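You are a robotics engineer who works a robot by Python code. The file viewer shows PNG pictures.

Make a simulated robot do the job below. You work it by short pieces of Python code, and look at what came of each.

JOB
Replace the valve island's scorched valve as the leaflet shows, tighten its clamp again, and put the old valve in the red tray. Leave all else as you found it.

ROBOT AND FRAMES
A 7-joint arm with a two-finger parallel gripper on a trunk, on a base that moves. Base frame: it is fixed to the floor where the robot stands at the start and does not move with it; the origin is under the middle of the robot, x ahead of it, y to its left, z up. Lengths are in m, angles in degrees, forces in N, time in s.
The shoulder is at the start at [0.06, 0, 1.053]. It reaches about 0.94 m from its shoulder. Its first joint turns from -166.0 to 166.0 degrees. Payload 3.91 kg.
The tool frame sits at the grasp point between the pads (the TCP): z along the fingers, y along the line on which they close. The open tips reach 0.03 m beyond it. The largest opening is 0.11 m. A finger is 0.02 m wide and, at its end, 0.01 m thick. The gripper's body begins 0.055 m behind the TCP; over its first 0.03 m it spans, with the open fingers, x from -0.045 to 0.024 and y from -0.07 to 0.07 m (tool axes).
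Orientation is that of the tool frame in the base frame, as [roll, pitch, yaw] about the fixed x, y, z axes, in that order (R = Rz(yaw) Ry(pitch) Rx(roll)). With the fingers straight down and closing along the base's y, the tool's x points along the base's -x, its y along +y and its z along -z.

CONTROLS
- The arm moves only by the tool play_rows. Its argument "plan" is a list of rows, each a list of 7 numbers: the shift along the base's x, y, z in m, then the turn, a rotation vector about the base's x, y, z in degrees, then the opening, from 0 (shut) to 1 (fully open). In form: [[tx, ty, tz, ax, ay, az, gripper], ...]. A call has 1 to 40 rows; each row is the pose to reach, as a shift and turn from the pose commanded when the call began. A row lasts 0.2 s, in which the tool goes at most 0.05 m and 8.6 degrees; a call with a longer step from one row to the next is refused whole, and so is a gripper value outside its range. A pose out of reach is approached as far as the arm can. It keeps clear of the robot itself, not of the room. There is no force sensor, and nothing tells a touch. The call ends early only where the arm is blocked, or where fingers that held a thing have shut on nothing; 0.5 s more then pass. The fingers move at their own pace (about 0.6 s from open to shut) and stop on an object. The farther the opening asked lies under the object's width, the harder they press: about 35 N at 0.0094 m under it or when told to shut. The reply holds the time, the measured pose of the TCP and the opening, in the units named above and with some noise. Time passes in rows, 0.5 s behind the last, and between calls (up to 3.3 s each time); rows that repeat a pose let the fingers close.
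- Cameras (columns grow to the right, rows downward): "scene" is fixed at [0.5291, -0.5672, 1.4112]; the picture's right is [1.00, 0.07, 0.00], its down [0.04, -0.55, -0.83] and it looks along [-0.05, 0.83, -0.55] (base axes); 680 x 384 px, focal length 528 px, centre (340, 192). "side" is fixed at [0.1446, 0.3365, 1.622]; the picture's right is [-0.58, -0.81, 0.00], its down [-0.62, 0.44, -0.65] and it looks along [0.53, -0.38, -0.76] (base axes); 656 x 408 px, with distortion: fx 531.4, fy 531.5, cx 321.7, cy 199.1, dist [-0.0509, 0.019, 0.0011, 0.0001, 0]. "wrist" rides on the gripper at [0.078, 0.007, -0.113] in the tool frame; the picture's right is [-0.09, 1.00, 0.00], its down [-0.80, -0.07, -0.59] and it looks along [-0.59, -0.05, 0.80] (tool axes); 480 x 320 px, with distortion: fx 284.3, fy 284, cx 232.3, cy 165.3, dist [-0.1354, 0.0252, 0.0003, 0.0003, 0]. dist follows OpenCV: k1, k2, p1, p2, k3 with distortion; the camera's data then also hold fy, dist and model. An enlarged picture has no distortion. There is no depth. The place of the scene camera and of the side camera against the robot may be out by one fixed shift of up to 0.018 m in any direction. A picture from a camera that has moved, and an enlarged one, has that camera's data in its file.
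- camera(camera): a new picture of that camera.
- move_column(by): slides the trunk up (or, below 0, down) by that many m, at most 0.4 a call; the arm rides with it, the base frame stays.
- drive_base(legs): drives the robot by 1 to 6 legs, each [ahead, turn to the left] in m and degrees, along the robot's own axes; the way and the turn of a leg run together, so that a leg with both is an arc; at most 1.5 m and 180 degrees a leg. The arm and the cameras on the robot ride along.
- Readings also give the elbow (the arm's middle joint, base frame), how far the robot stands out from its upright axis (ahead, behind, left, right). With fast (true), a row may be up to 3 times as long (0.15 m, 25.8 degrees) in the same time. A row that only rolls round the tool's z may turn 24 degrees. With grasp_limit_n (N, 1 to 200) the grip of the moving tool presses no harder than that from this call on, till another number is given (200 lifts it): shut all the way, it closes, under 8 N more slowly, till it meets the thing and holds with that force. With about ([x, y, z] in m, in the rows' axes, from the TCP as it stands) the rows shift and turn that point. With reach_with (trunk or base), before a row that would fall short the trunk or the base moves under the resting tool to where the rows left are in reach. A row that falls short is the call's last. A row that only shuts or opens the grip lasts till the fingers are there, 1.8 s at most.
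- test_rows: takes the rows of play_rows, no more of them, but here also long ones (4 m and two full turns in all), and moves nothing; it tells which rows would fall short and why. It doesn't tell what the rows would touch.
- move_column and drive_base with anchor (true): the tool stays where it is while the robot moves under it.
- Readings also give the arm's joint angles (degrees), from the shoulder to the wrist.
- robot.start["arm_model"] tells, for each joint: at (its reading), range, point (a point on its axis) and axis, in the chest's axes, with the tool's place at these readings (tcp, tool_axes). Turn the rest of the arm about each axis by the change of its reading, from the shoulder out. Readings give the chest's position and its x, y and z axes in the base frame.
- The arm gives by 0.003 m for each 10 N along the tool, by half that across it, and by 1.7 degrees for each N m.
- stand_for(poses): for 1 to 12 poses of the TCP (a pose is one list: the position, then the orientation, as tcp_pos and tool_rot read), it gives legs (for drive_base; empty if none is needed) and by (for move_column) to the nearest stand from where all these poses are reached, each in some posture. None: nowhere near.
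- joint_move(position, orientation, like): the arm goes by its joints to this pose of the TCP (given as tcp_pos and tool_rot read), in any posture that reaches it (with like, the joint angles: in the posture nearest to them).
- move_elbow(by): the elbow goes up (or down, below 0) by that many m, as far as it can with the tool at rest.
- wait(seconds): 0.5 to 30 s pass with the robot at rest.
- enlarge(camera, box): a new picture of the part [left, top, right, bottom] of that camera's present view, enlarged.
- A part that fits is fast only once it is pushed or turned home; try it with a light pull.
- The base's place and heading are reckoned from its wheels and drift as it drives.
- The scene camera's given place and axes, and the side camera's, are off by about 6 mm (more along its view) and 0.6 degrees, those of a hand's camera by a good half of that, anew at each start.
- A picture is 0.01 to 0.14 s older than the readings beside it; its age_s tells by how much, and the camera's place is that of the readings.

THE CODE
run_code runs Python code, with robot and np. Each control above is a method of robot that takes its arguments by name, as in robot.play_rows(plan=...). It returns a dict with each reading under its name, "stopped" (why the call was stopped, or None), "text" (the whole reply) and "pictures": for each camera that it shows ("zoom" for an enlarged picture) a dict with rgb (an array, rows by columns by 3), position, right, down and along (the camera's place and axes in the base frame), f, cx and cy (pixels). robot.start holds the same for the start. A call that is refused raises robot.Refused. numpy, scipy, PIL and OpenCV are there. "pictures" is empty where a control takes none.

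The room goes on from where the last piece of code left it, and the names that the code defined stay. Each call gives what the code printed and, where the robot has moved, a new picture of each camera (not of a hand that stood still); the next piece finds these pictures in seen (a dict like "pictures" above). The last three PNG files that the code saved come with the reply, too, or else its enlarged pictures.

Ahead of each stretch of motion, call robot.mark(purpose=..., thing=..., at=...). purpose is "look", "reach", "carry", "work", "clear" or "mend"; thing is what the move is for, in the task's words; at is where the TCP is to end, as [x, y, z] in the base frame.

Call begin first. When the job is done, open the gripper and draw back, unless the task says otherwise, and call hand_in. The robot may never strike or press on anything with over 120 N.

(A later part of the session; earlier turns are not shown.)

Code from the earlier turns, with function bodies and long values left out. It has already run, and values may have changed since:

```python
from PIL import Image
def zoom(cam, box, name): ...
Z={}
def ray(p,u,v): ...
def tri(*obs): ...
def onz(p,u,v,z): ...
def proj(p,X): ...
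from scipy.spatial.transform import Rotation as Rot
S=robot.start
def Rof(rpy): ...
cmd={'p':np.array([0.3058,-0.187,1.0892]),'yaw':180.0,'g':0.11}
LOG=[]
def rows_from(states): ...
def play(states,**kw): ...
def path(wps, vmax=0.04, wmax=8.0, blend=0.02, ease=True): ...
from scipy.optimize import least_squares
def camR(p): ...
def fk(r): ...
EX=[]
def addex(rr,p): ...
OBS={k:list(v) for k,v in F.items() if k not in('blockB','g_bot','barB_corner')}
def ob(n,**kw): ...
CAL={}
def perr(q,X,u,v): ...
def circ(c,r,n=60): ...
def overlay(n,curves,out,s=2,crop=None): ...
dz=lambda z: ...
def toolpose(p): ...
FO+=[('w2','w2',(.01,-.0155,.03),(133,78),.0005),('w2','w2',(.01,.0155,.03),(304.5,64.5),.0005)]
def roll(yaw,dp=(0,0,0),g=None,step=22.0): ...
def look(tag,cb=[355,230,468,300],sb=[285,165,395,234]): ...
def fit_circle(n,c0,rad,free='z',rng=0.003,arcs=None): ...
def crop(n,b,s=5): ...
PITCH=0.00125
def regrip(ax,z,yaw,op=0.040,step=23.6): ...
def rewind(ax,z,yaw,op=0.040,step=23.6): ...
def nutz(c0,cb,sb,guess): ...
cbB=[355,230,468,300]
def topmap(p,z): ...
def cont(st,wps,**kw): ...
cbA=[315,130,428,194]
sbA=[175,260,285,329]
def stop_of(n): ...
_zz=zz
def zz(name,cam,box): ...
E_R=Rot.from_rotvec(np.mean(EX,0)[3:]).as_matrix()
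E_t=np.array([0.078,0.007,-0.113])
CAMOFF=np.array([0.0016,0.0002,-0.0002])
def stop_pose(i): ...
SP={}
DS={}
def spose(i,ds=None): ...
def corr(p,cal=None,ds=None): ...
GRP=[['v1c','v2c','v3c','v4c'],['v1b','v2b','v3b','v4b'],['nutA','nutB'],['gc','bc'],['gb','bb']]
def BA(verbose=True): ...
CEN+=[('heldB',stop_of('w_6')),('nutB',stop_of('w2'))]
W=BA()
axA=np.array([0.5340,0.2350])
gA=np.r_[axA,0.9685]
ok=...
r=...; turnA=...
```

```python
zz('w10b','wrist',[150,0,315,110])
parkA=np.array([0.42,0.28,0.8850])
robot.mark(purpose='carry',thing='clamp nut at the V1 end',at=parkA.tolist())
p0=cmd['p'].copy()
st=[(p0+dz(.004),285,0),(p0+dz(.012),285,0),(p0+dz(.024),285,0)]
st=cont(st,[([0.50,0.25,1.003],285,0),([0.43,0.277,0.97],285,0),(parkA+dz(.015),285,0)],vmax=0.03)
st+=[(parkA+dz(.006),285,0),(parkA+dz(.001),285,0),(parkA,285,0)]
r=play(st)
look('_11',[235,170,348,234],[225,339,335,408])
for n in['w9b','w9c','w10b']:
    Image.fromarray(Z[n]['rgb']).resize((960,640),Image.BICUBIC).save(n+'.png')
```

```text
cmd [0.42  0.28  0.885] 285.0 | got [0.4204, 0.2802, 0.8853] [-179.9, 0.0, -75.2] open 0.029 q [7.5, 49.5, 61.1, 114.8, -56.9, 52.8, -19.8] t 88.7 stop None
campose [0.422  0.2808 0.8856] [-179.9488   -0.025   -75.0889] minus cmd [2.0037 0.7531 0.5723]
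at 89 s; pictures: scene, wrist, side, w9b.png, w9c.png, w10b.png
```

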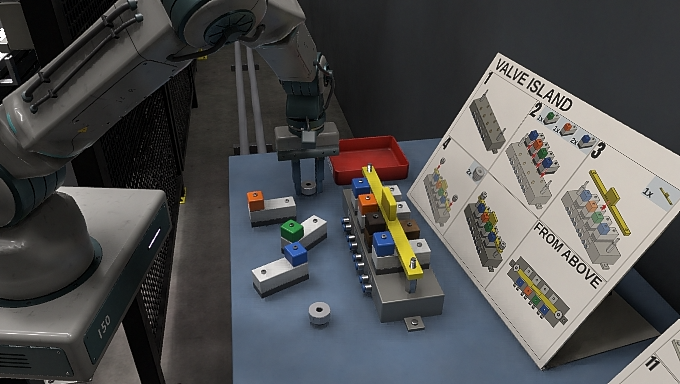

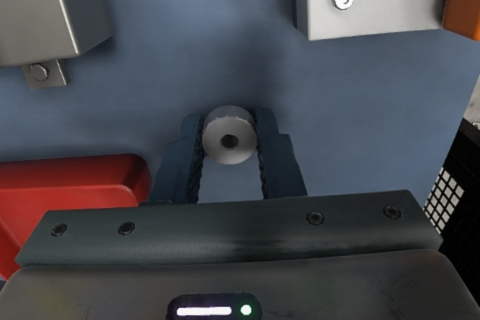

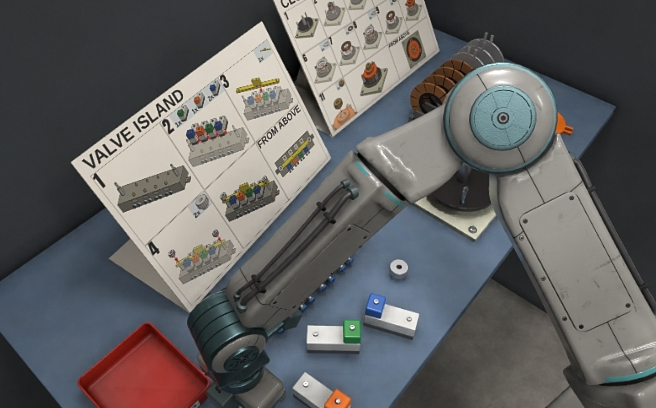

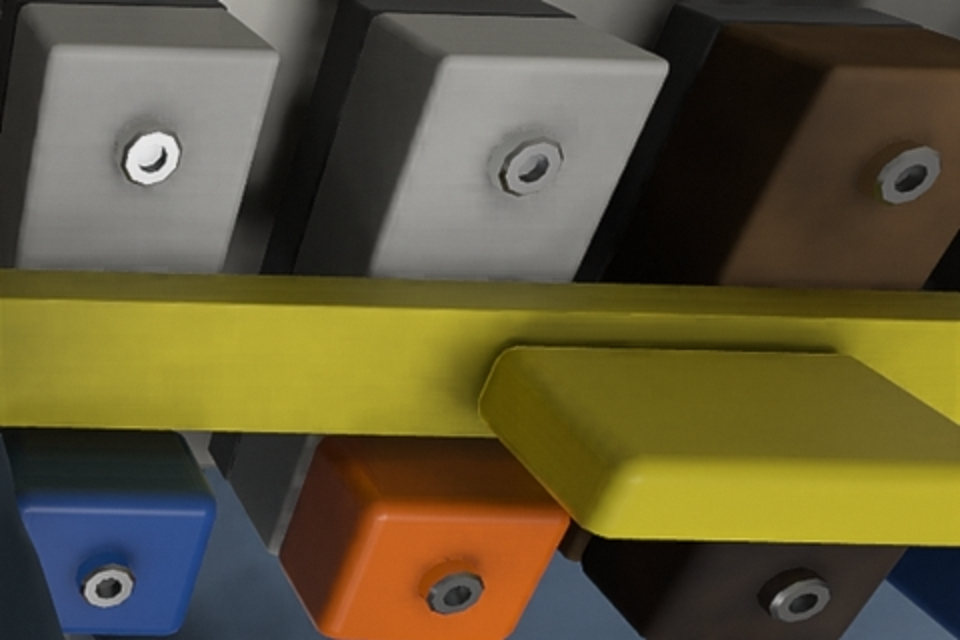

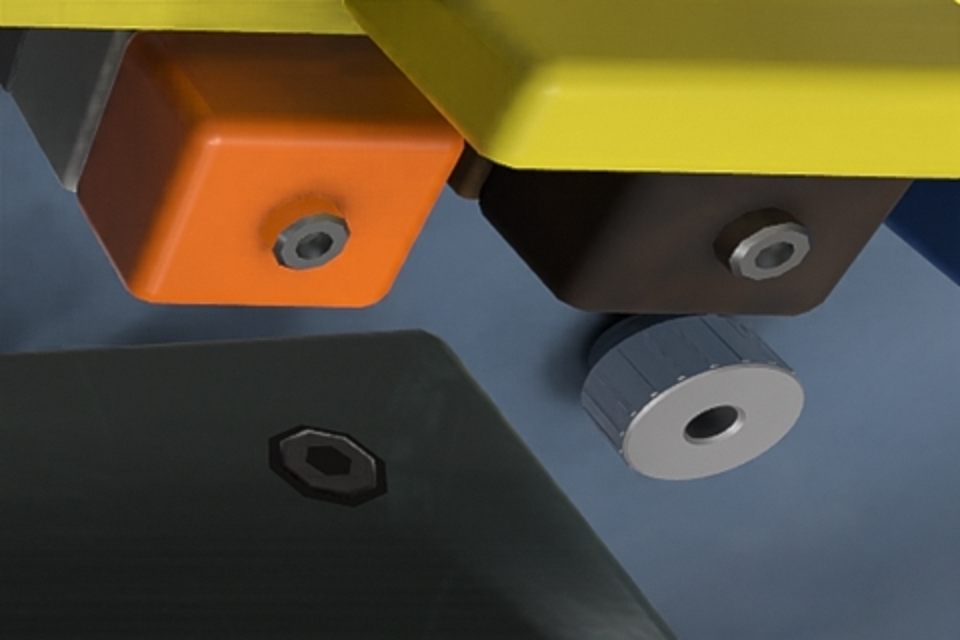

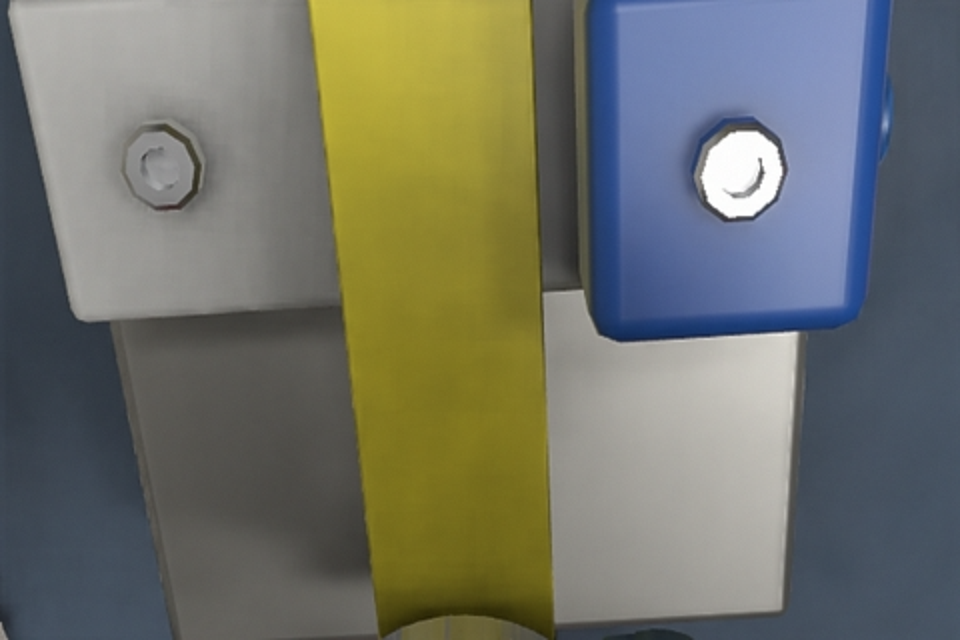

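```python
ob('w9b',v1b=(152,157),v2b=(532,167),v3b=(910,175),v1c=(108,587),v2c=(455,594),v3c=(802,601))
ob('w9c',parkB=(714,424));ob('w10b',v1b=(159,168),v1c=(741,173))
W=BA()
O=(W['nutA']+W['nutB'])/2;ev=W['nutA']-W['nutB'];print('span',np.linalg.norm(ev));ev[2]=0;ev/=np.linalg.norm(ev);eu=np.array([ev[1],-ev[0],0]);O[2]=0
ang=np.degrees(np.arctan2(eu[1],eu[0]));print(O,ang)
I=lambda u,v,z:O+eu*u+ev*v+dz(z)
for k in W: print(k,np.round([(W[k]-O)@eu*1000,(W[k]-O)@ev*1000,W[k][2]*1000],1))
def box(f,u0,u1,v0,v1,z0,z1):
    c=[(u0,v0),(u1,v0),(u1,v1),(u0,v1),(u0,v0)];pts=[f(u,v,z0) for u,v in c]
    for u,v in c: pts+=[f(u,v,z1),f(u,v,z0),f(u,v,z1)]
    return np.array(pts)
cv=[box(I,-.006,.006,-.025,.025,.9335,.9635),box(I,-.041,.041,-.04,-.01,.89,.924),box(I,-.041,-.013,-.039,-.011,.924,.946),box(I,-.009,.009,-.139,.139,.9255,.9335)]
overlay('s3',cv,'a.png');overlay('c3',cv,'b.png');overlay('w1b',cv,'c.png')
```

```text
res v2c w0 [0.7157 0.0771]
  res v1b w0 [-0.4926 -0.096 ]
  res gc w0 [0.3879 0.3974]
  fres f0s [ 0.0095 -0.0558  0.03  ] [-1.0627  0.034 ]
  fres f0w [-0.0095  0.0558  0.03  ] [-0.3054  0.8138]
  fres f1s [-0.0095  0.0261  0.03  ] [-0.4648 -0.2018]
cost 25.653810983987906 131
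scene [-0.0001  0.001  -0.0035  0.0068  0.0069  0.0009]
side [-0.002   0.0015 -0.0033  0.0034 -0.0034 -0.0012]
wrist [ 0.0012 -0.0004 -0.0018 -0.0059  0.003  -0.0044]
shift [-0.0015  0.012  -0.0057]
tip [-0.0005  0.    ]
stop -1 [-0.1593  0.098   0.4868] [ 0.0761 -0.0342 -0.0212]
stop 0 [ 0.0429  0.7807 -0.0981] [ 0.0811  0.0281 -0.0073]
stop 1 [0.1698 0.0124 0.1632] [0.0238 0.0035 0.0255]
stop 11 [-0.0729 -0.2324 -0.1428] [-0.0021  0.0007 -0.    ]
stop 13 [ 0.1226 -0.3415 -0.023 ] [ 0.0137 -0.0311  0.0632]
stop 15 [-0.1707 -0.1069 -0.2516] [ 0.0131  0.0121 -0.0662]
stop 23 [ 0.0694 -0.2235 -0.1282] [0.0036 0.0018 0.0141]
nutA [0.534  0.2353 0.9555] [0.28 0.28 0.78]
nutB [ 0.5955 -0.013   0.9556] [0.25 0.24 0.77]
v1c [0.5206 0.1775 0.9489] [0.23 0.23 0.77]
v2c [0.5325 0.129  0.9488] [0.22 0.22 0.77]
v3c [0.5446 0.0805 0.9489] [0.21 0.22 0.76]
v4c [0.5566 0.0319 0.9488] [0.24 0.24 0.77]
v1b [0.5729 0.1905 0.9269] [0.24 0.24 0.78]
v2b [0.5848 0.142  0.927 ] [0.23 0.23 0.77]
v3b [0.5971 0.0935 0.9269] [0.22 0.23 0.77]
v4b [0.6089 0.0449 0.927 ] [0.24 0.24 0.78]
gc [0.4139 0.1047 0.9087] [0.26 0.27 0.8 ]
gb [0.4464 0.1481 0.8868] [0.26 0.26 0.79]
bc [0.4271 0.049  0.9088] [0.26 0.29 0.8 ]
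bb [0.3833 0.0171 0.8866] [0.29 0.31 0.81]
studB [ 0.5955 -0.0129  0.9474] [0.28 0.29 0.79]
parkB [ 0.4703 -0.0395  0.8719] [0.27 0.3  0.81]
heldB [ 0.4705 -0.04    0.8722] [0.26 0.29 0.81]
span 0.25578811977052984
[0.5647 0.1111 0.    ] 13.90373567614626
nutA [  0.  127.9 955.5]
nutB [  -0.  -127.9  955.6]
v1c [-26.9  75.  948.9]
v2c [-27.   25.  948.8]
v3c [-26.9 -24.9 948.9]
v4c [-26.9 -74.9 948.8]
v1b [ 27.   75.1 926.9]
v2b [ 26.9  25.1 927. ]
v3b [ 27.2 -24.9 926.9]
v4b [ 26.9 -74.9 927. ]
gc [-147.9   30.   908.7]
gb [-106.    64.3  886.8]
bc [-148.5  -27.3  908.8]
bb [-198.7  -47.7  886.6]
studB [   0.  -127.8  947.4]
parkB [-127.8 -123.5  871.9]
heldB [-127.8 -124.1  872.2]
at 89 s; pictures: a.png, b.png, c.png
```

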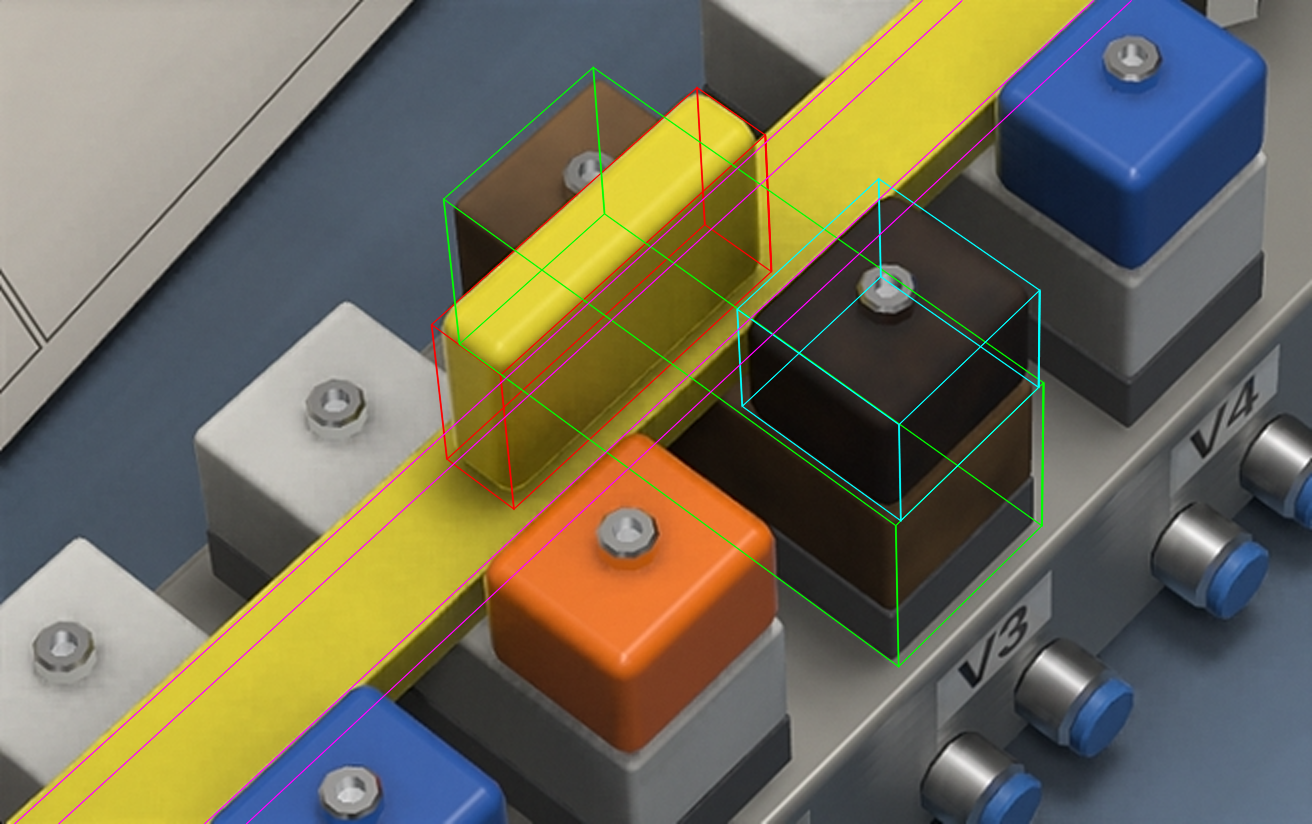

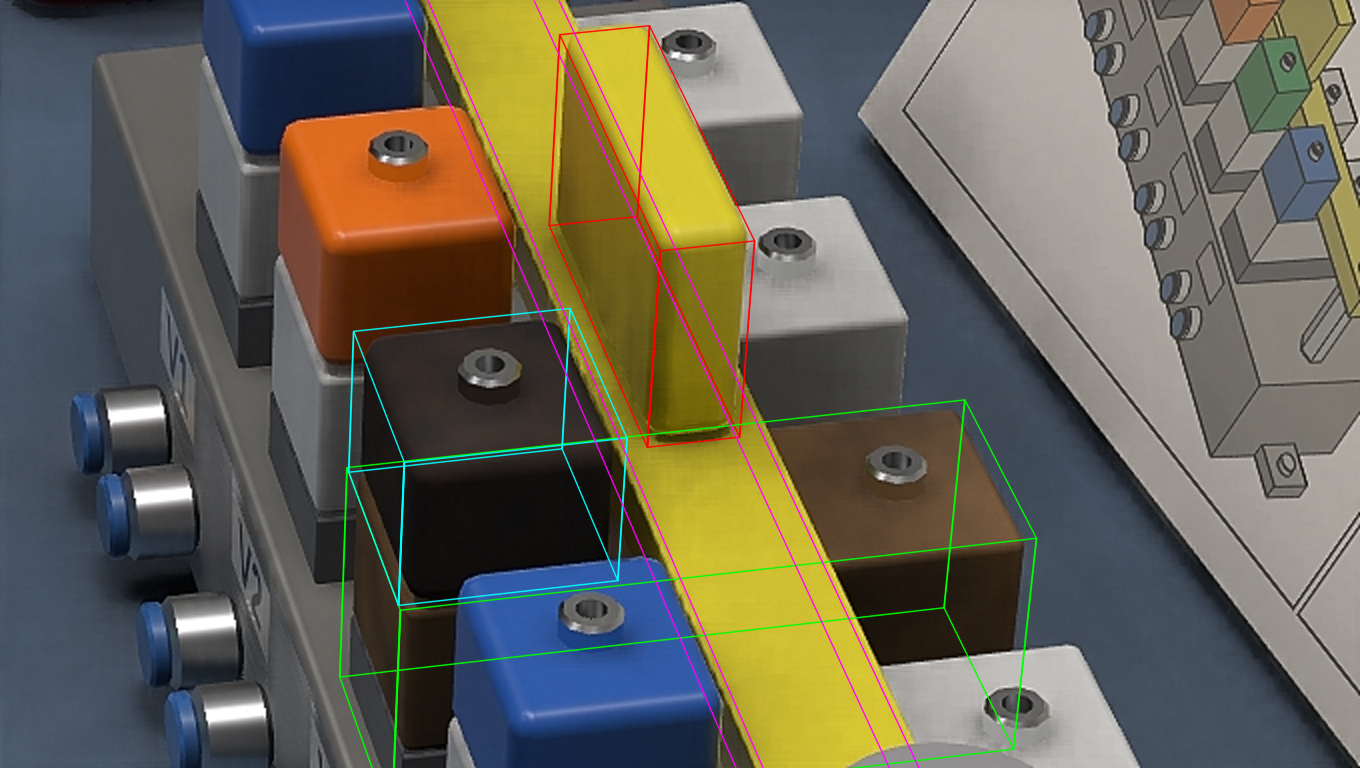

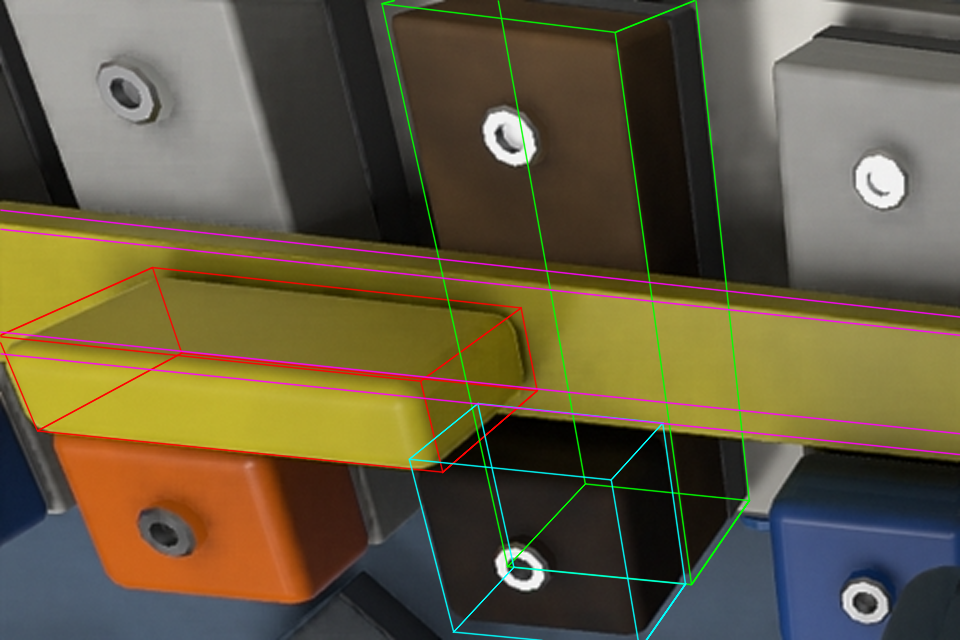

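```python
q=corr(Z['c1'])
for z in(.9335,.9255,.9245,.9235): print(z,proj(q,[I(-.01,-.139,z),I(.01,-.139,z)]).ravel())
print('seen',[230+289/3,60+559/3,230+523/3,60+529/3],[230+281/3,60+643/3,230+514/3,60+613/3])
robot.mark(purpose='clear',thing='clamp nut at the V1 end',at=(parkA+dz(.04)).tolist())
st=cont([(parkA,285,0.044)],[(parkA+dz(.04),285,0.044)],vmax=0.03,ease=False)
r=play(st)
gBar=I(0,0,0.9775);yb=270+ang
robot.mark(purpose='reach',thing='clamp bar',at=gBar.tolist())
st=path([([0.43,0.27,1.0],yb,0.04),(gBar+dz(.05)+[-.02,.02,0],yb,0.032),(gBar+dz(.03),yb,0.032)],vmax=0.04)
st+=[(gBar+dz(.012),yb,.032),(gBar,yb,.032),(gBar,yb,0)]
r=play(st)
look('_12',[335,165,448,229],[240,205,350,274])
```

```text
0.9335 [320.9883 234.6819 400.1713 224.7119]
0.9255 [318.5723 259.4064 397.2766 249.39  ]
0.9245 [318.2724 262.4754 396.9172 252.4533]
0.9235 [317.973  265.5397 396.5585 255.5119]
seen [326.3333333333333, 246.33333333333334, 404.33333333333337, 236.33333333333334] [323.6666666666667, 274.33333333333337, 401.33333333333337, 264.33333333333337]
cmd [0.42  0.28  0.925] 285.0 | got [0.4192, 0.2808, 0.9247] [-179.9, 0.0, -75.2] open 0.0436 q [10.4, 46.7, 66.1, 113.9, -52.8, 56.9, -22.4] t 90.0 stop None
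cmd [0.5647 0.1111 0.9775] 283.9 | got [0.5645, 0.1101, 0.9776] [-180.0, -0.2, -76.2] open 0.0113 q [32.5, 50.0, 69.6, 98.9, -50.5, 68.7, -52.8] t 93.2 stop None
campose [0.5655 0.1108 0.9758] [-179.9699   -0.0565  -76.0201] minus cmd [ 0.8116 -0.3441 -1.6731]
at 93 s; pictures: scene, wrist, side, w_12.png, c_12.png, s_12.png
```

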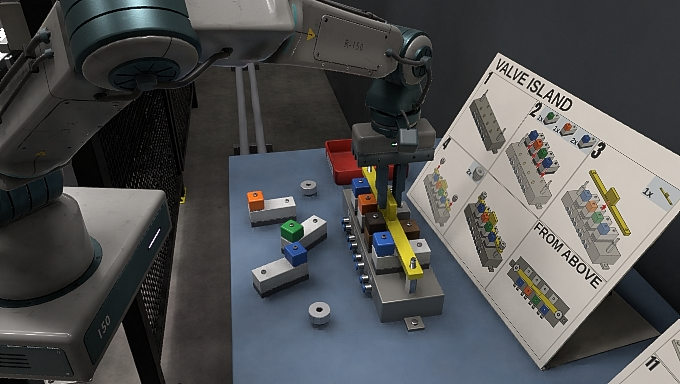

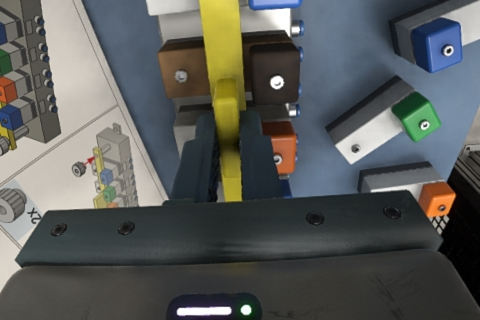

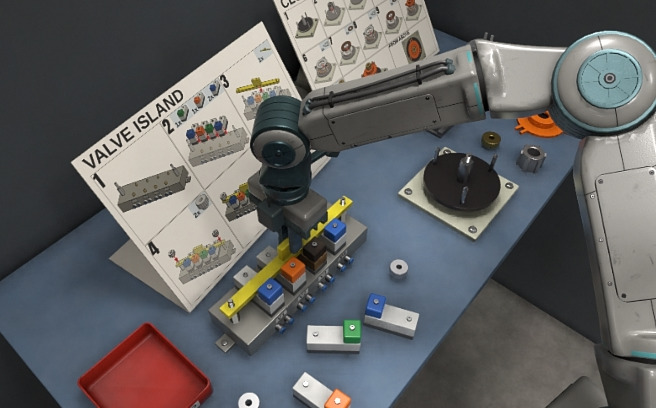

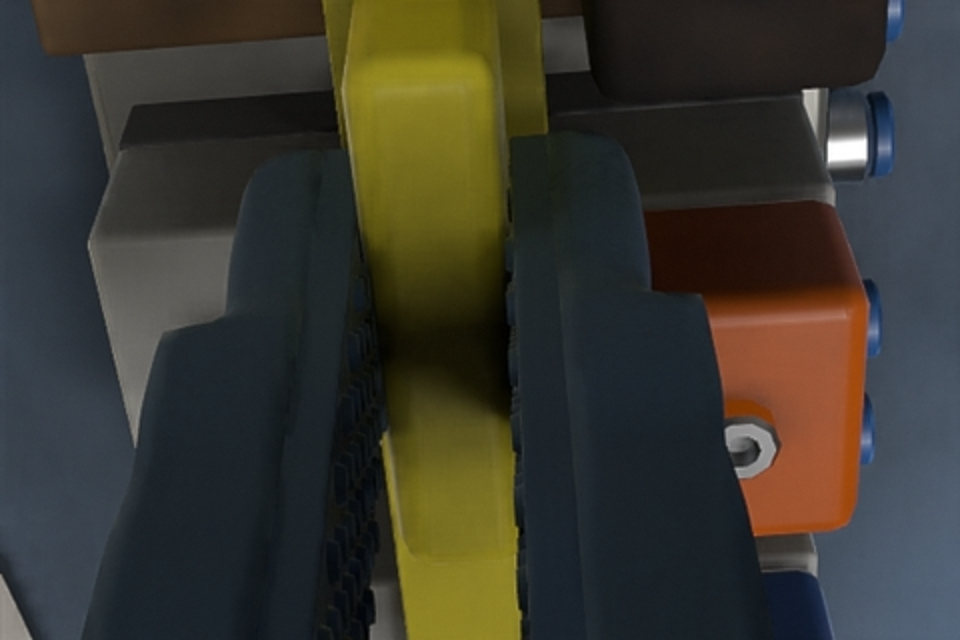

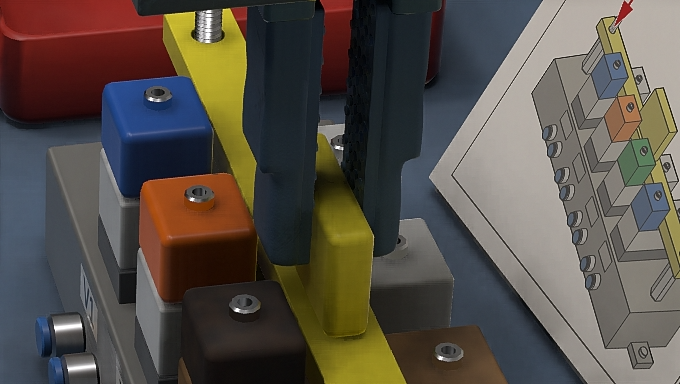

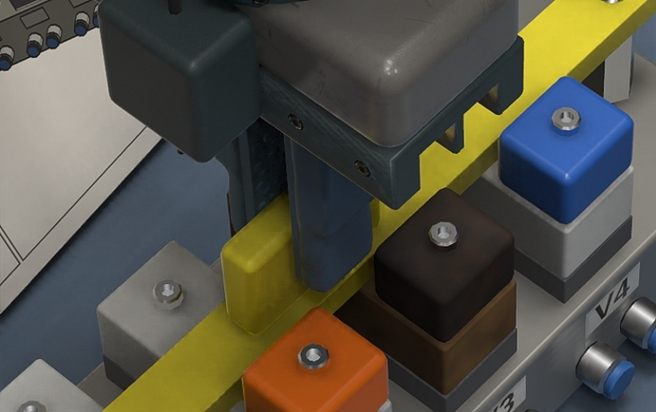

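```python
zz('w12b','wrist',[310,65,460,175]);zz('w12c','wrist',[150,20,315,130])
zz('barA_s','side',[175,270,285,339]);zz('barB_c','scene',cbB)
parkBar=np.array([0.55,-0.106,0.9028])
robot.mark(purpose='carry',thing='clamp bar',at=parkBar.tolist())
st=[(gBar+dz(h),yb,0) for h in(.004,.012,.022,.034)]
st=cont(st,[(gBar+dz(.055),yb,0),(np.r_[parkBar[:2],1.025],yb-88,0),(parkBar+dz(.08),yb-90,0),(parkBar+dz(.015),yb-90,0)],vmax=0.03)
st+=[(parkBar+dz(h),yb-90,0) for h in(.006,.001,0)]
print(robot.test_rows(plan=rows_from(st))['text'])
r=play(st)
for n in['w12b','w12c']:
    Image.fromarray(Z[n]['rgb']).resize((960,640),Image.BICUBIC).save(n+'.png')
zz('c13','scene',[230,270,530,384])
```

```text
every row is in reach
cmd [ 0.55   -0.106   0.9028] 193.9 | got [0.5484, -0.1055, 0.9045] [-179.9, 0.1, -166.2] open 0.0113 q [46.9, 43.6, 47.7, 105.3, -41.6, 50.2, 7.4] t 98.2 stop None
at 98 s; pictures: scene, wrist, side, w12b.png, w12c.png, c13.png
```

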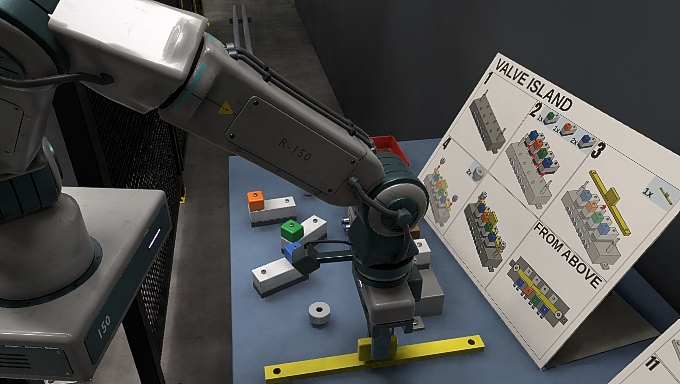

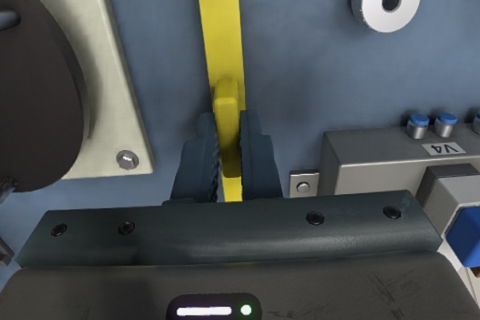

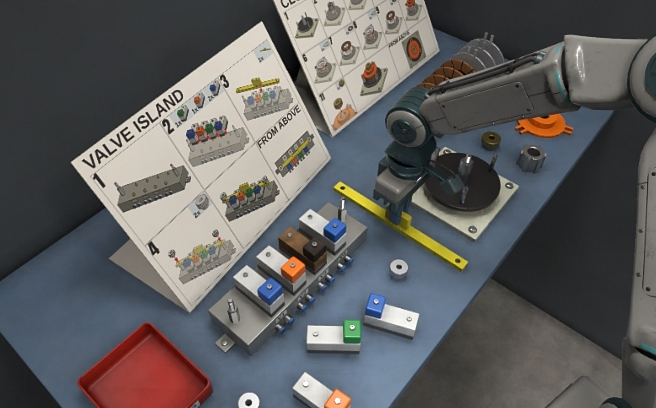

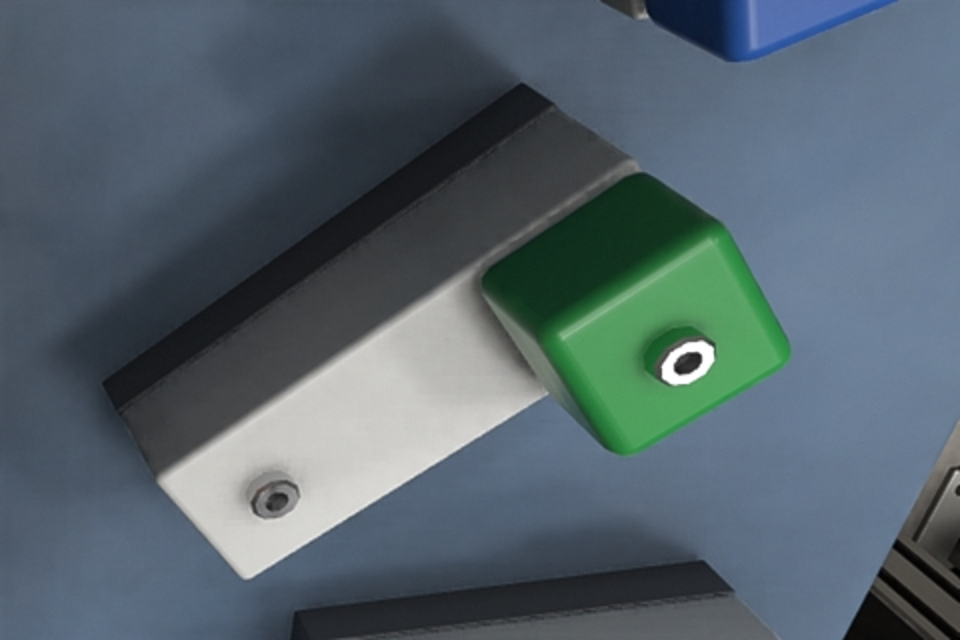

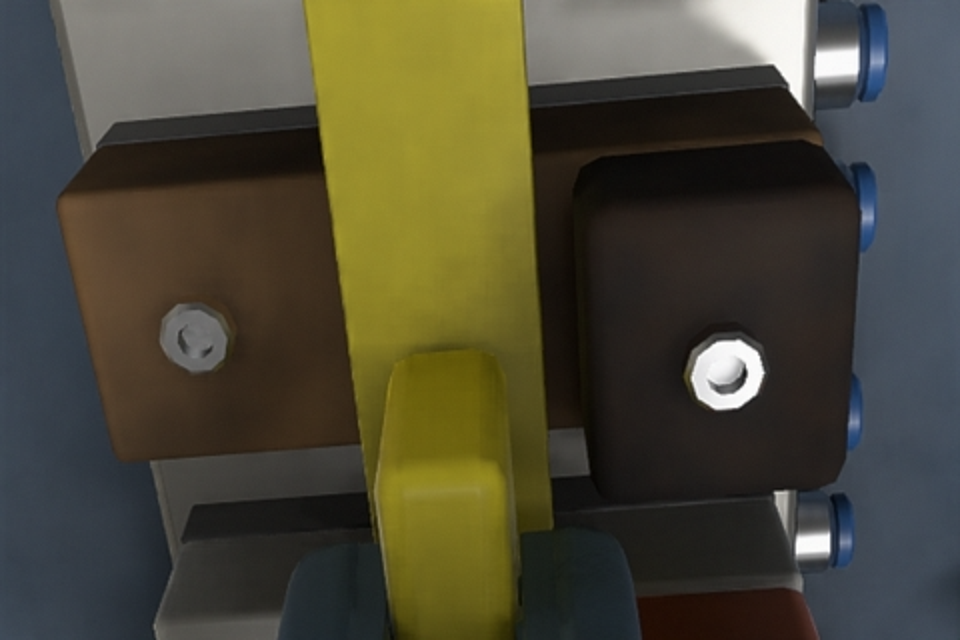

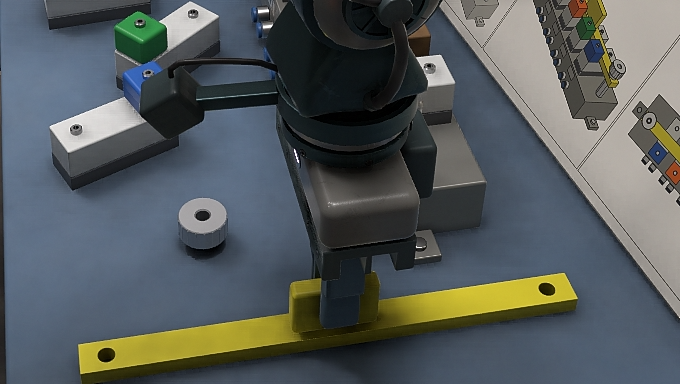

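```python
ob('w12b',gc=(688,362),gb=(276,500));ob('w12c',v3b=(195,339),v3c=(727,373))
robot.mark(purpose='clear',thing='clamp bar',at=(parkBar+dz(.04)).tolist())
yv=180+ang
st=cont([(parkBar,yv,0.036)],[(parkBar+dz(.04),yv,0.036)],vmax=0.03,ease=False)
r=play(st)
gV=I(0,-0.025,0.937)
robot.mark(purpose='reach',thing='scorched valve',at=gV.tolist())
st=path([([0.55,-0.09,1.01],yv,0.036),(gV+dz(.08)-ev*.02,yv,0.036),(gV+dz(.05),yv,0.036)],vmax=0.04)
st+=[(gV+dz(h),yv,.036) for h in(.03,.015,.005,0)]+[(gV,yv,0)]
r=play(st)
look('_14',[335,185,448,249],[255,215,365,284]);zz('w14','wrist',[130,30,340,170])
```

```text
cmd [ 0.55   -0.106   0.9428] 193.9 | got [0.5502, -0.106, 0.9428] [-179.9, 0.0, -166.2] open 0.0366 q [49.4, 40.8, 51.7, 104.0, -38.9, 54.8, 5.5] t 99.6 stop None
cmd [0.5707 0.0869 0.937 ] 193.9 | got [0.5707, 0.087, 0.9367] [-179.9, 0.0, -166.2] open 0.0294 q [25.2, 42.6, 49.7, 100.5, -38.9, 55.6, 26.4] t 102.8 stop None
campose [0.5703 0.0875 0.9372] [-179.917     0.0506 -166.1553] minus cmd [-0.3844  0.6695  0.1792]
at 103 s; pictures: scene, wrist, side, c_14.png, s_14.png, w14.png
```

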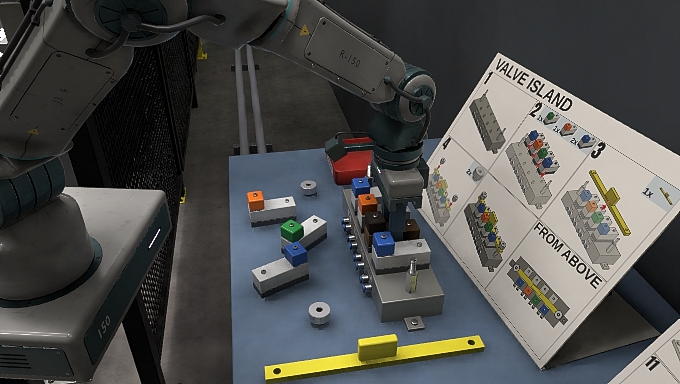

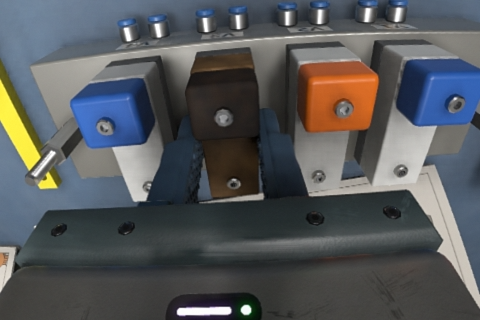

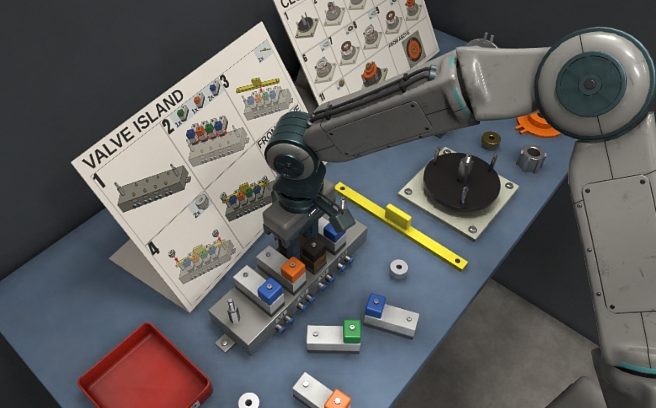

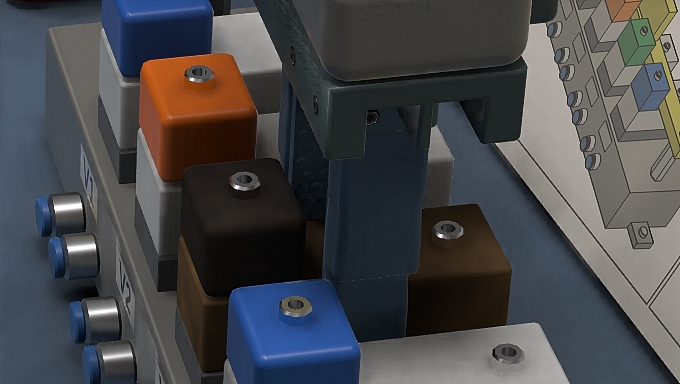

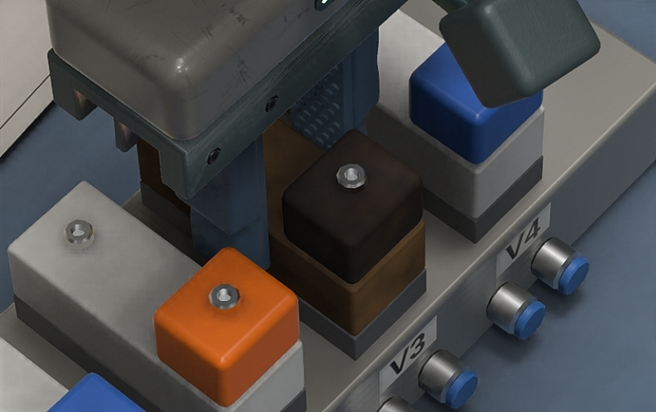

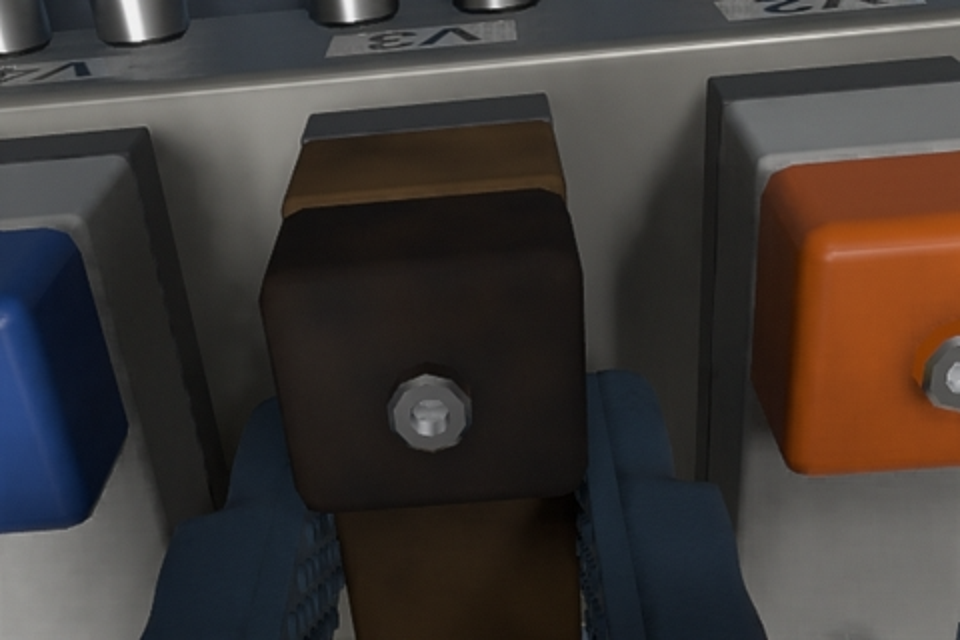

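```python
zz('w14r','wrist',[140,85,320,205]);zz('w14b','wrist',[290,80,480,207]);zz('w14c','wrist',[10,90,190,210])
q=corr(Z['t2']);q1=corr(Z['t1'])
c1_=tri((q,150,270),(q1,590,297));c2_=tri((q,582,230),(q1,342,58));c3_=tri((q,490,68),(q1,57,303));print(c1_,c2_,c3_)
trayC=(c1_[0]+c3_[0])/2;print(trayC)
robot.mark(purpose='work',thing='scorched valve',at=(gV+dz(.03)).tolist())
r=play([(gV+dz(h),yv,0) for h in(.003,.007,.012,.02,.03)])
look('_15',[335,175,448,239],[255,205,365,274]);zz('w15','wrist',[130,30,340,170])
```

```text
(array([0.4704, 0.3134, 0.8852]), [np.float64(0.0014875643466495244), np.float64(0.0014875643466494993)]) (array([0.6105, 0.3475, 0.8844]), [np.float64(0.0008102313745655956), np.float64(0.0008102313745657407)]) (array([0.5823, 0.4677, 0.8817]), [np.float64(0.0016434926515548677), np.float64(0.0016434926515545966)])
[0.5264 0.3905 0.8834]
cmd [0.5707 0.0869 0.967 ] 193.9 | got [0.5698, 0.0867, 0.9676] [-179.9, 0.0, -166.2] open 0.0293 q [26.2, 40.1, 51.4, 99.1, -36.2, 58.8, 24.4] t 104.4 stop None
campose [0.5715 0.0878 0.9665] [ 179.9646    0.0537 -166.1222] minus cmd [ 0.7588  0.9425 -0.5311]
at 104 s; pictures: scene, wrist, side, c_15.png, s_15.png, w15.png
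```

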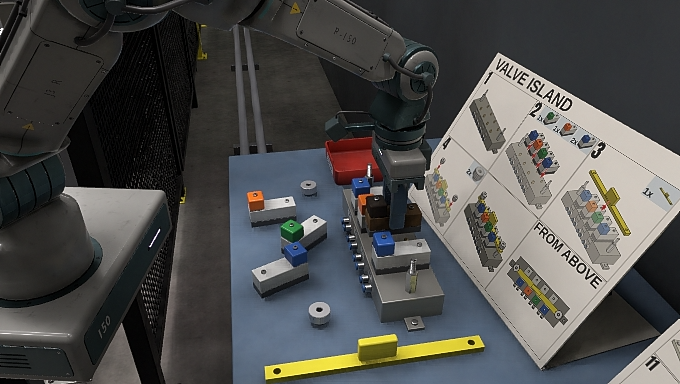

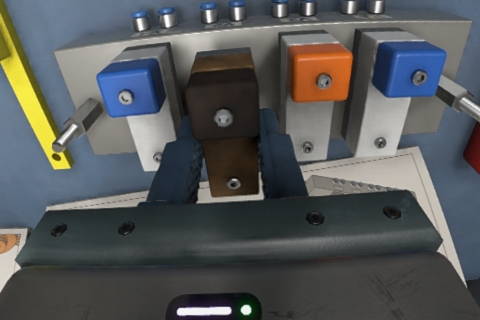

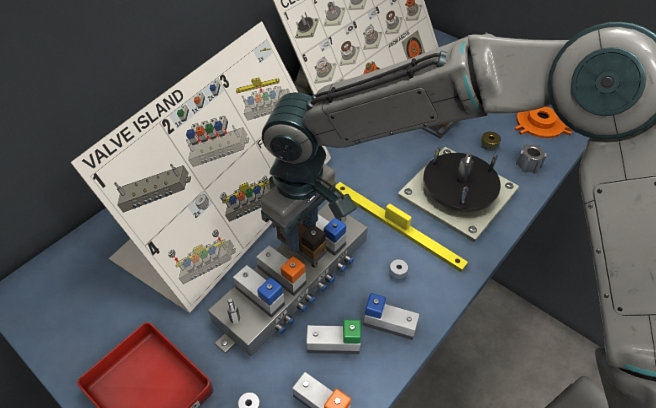

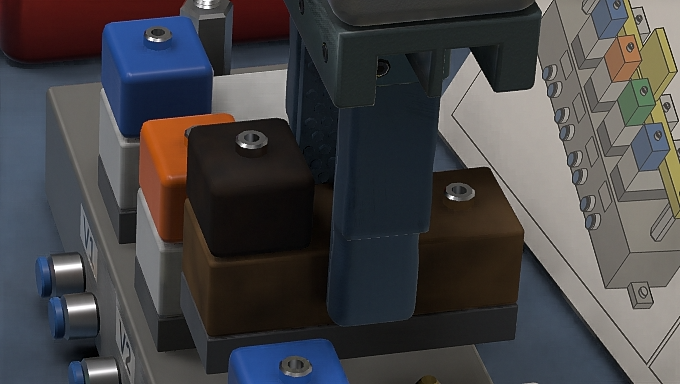

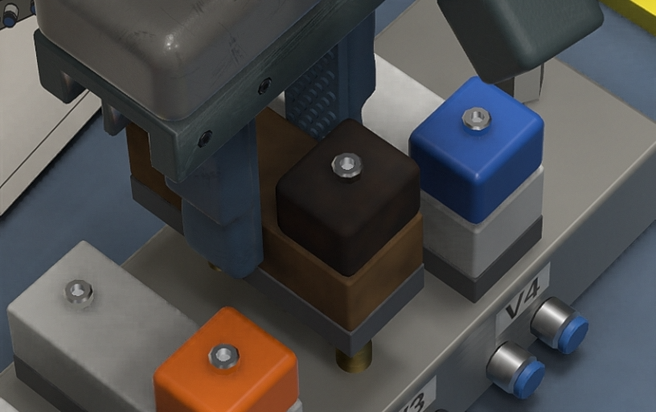

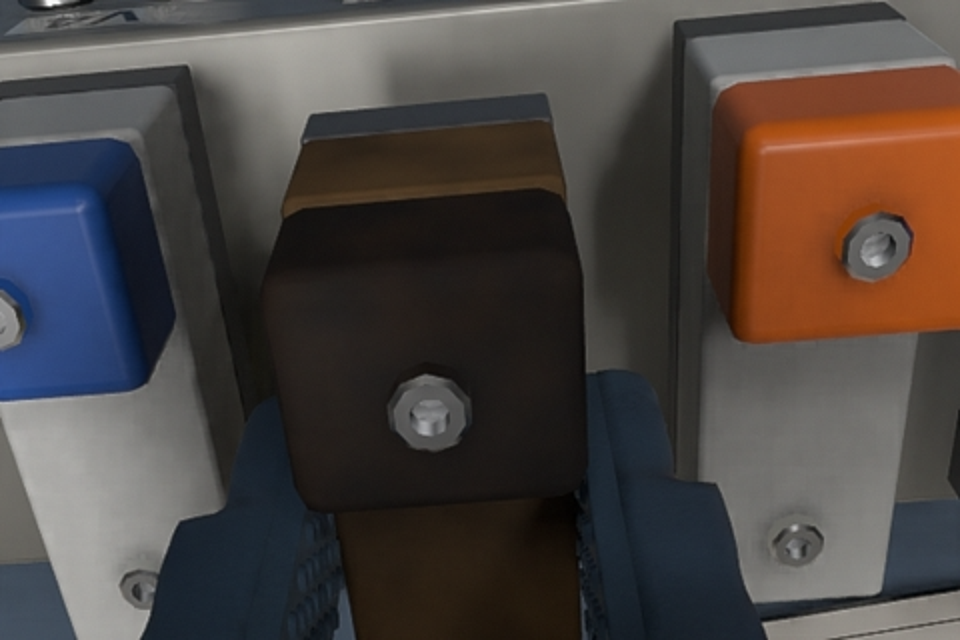

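```python
zz('w15r','wrist',[140,85,320,205])
tV=np.array([0.526,0.390,0.8992])
robot.mark(purpose='carry',thing='scorched valve',at=tV.tolist())
st=[(gV+dz(.048),yv,0)]
st=cont(st,[(gV+dz(.09),yv,0),([0.528,0.36,1.02],yv,0),(tV+dz(.07),yv,0),(tV+dz(.015),yv,0)],vmax=0.035)
st+=[(tV+dz(h),yv,0) for h in(.006,.001,0)]
print(robot.test_rows(plan=rows_from(st))['text'])
r=play(st)
look('_16',[310,125,425,190],[65,310,225,408]);zz('c16','scene',[345,205,458,269])
```

```text
every row is in reach
cmd [0.526  0.39   0.8992] 193.9 | got [0.5252, 0.39, 0.902] [180.0, 0.0, -166.3] open 0.0293 q [-14.1, 55.6, 45.1, 79.4, -41.5, 62.0, 52.4] t 108.0 stop None
campose [0.5253 0.3908 0.901 ] [ 179.9637    0.077  -166.1557] minus cmd [-0.6607  0.7733  1.8005]
at 108 s; pictures: scene, wrist, side, c_16.png, s_16.png, c16.png
```

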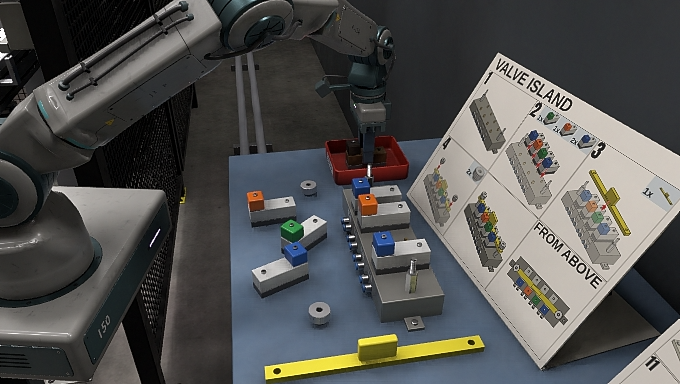

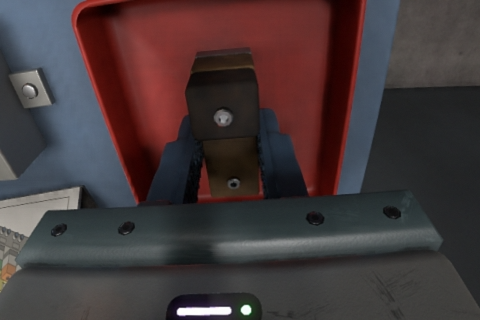

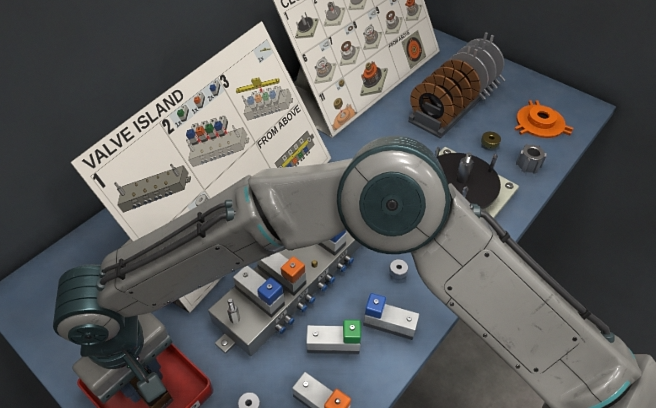

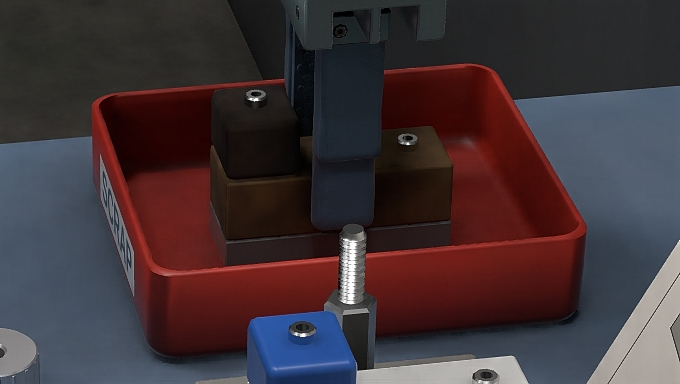

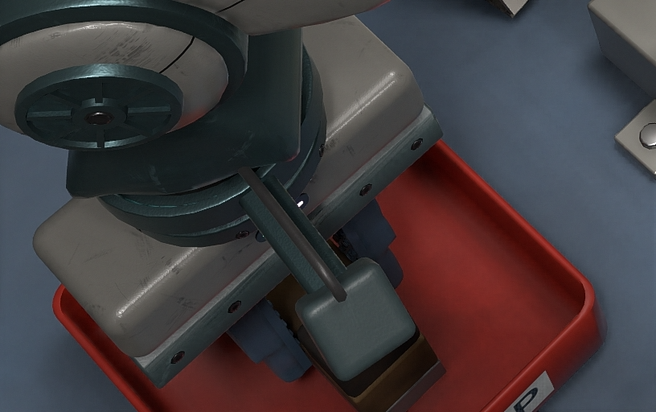

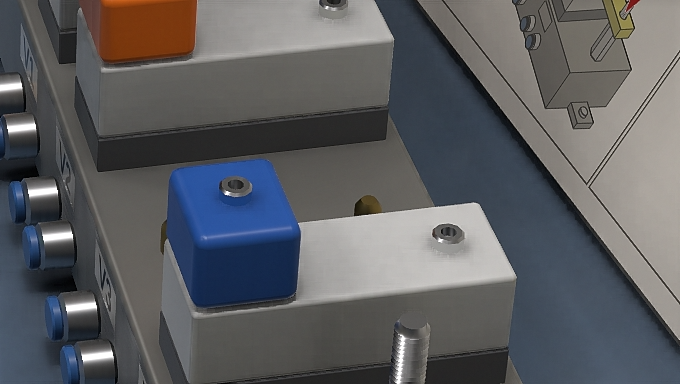

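```python
W=BA(False)
O=(W['nutA']+W['nutB'])/2;O[2]=0
gG=(W['gc']+W['gb'])/2;gG[2]=0.8968;d=W['gc']-W['gb'];yg=np.degrees(np.arctan2(d[1],d[0]))%360;print(O,gG,yg)
robot.mark(purpose='clear',thing='scorched valve',at=(tV+dz(.05)).tolist())
r=play(cont([(tV+dz(.001),yv,0.046)]*2,[(tV+dz(.05),yv,0.046)],vmax=0.03,ease=False))
robot.mark(purpose='reach',thing='green spare valve',at=gG.tolist())
st=path([(tV+[-.005,-.01,.11],yv+5,0.046),(gG+[0.005,.02,.11],yg-3,0.044),(gG+dz(.05),yg,0.044)],vmax=0.04)
st+=[(gG+dz(h),yg,.044) for h in(.028,.012,.003,0)]+[(gG,yg,0)]
r=play(st)
zz('w17r','wrist',[140,85,320,205]);zz('w17','wrist',[130,30,340,170])
Image.fromarray(np.hstack([Z['w14r']['rgb'],Z['w17r']['rgb']])).resize((1920,640),Image.BICUBIC).save('a.png')
```

```text
cost 28.264305565463204 139
scene [-0.      0.0009 -0.0035  0.0069  0.0066  0.0014]
side [-0.002   0.0015 -0.0033  0.0036 -0.003  -0.0012]
wrist [ 0.0012 -0.0004 -0.0017 -0.0061  0.0029 -0.0046]
shift [-0.0013  0.0121 -0.006 ]
tip [-0.0005  0.    ]
stop -1 [-0.1815  0.1057  0.4772] [ 0.076  -0.0265 -0.0266]
stop 0 [ 0.0518  0.6937 -0.1858] [ 0.0803  0.0353 -0.029 ]
stop 1 [ 0.1954 -0.0874  0.1052] [0.0162 0.004  0.0181]
stop 11 [-0.1088 -0.3139 -0.1829] [-0.0028  0.001  -0.    ]
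stop 13 [ 0.1196 -0.3783 -0.0376] [ 0.0106 -0.0357  0.0572]
stop 15 [-0.1281 -0.1691 -0.2278] [ 0.0051  0.0126 -0.0722]
stop 23 [ 0.0592 -0.4072 -0.1622] [-0.0008  0.0027  0.011 ]
stop 26 [-0.006   0.543   0.2206] [ 0.0103 -0.0153  0.0513]
nutA [0.534  0.2351 0.9554] [0.27 0.26 0.78]
nutB [ 0.5954 -0.0131  0.9556] [0.24 0.23 0.77]
v1c [0.5206 0.1774 0.9489] [0.22 0.22 0.77]
v2c [0.5325 0.1288 0.9488] [0.21 0.21 0.76]
v3c [0.5446 0.0803 0.9488] [0.2  0.2  0.76]
v4c [0.5565 0.0318 0.9488] [0.22 0.23 0.77]
v1b [0.5728 0.1904 0.9268] [0.22 0.22 0.78]
v2b [0.5848 0.1418 0.9269] [0.21 0.22 0.77]
v3b [0.597  0.0933 0.9268] [0.2  0.21 0.77]
v4b [0.6088 0.0448 0.927 ] [0.22 0.23 0.77]
gc [0.4139 0.1047 0.9087] [0.25 0.25 0.79]
gb [0.4464 0.1479 0.8868] [0.24 0.24 0.79]
bc [0.4271 0.0489 0.9088] [0.26 0.27 0.79]
bb [0.3832 0.017  0.8866] [0.28 0.3  0.8 ]
studB [ 0.5954 -0.013   0.9473] [0.27 0.28 0.79]
parkB [ 0.4703 -0.0396  0.8719] [0.26 0.29 0.81]
heldB [ 0.4705 -0.0401  0.8722] [0.25 0.29 0.81]
[0.5647 0.111  0.    ] [0.4301 0.1263 0.8968] 233.12173499684377
cmd [0.526  0.39   0.9492] 193.9 | got [0.5251, 0.3915, 0.9483] [-179.9, 0.1, -166.3] open 0.0465 q [-13.0, 52.4, 47.8, 77.9, -39.8, 66.9, 51.3] t 109.2 stop None
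cmd [0.4301 0.1263 0.8968] 233.1 | got [0.4289, 0.1271, 0.8976] [-179.9, 0.2, -126.9] open 0.0291 q [29.1, 37.6, 58.6, 127.2, -50.0, 42.7, 11.4] t 113.1 stop None
at 113 s; pictures: scene, wrist, side, w17r.png, w17.png, a.png
```

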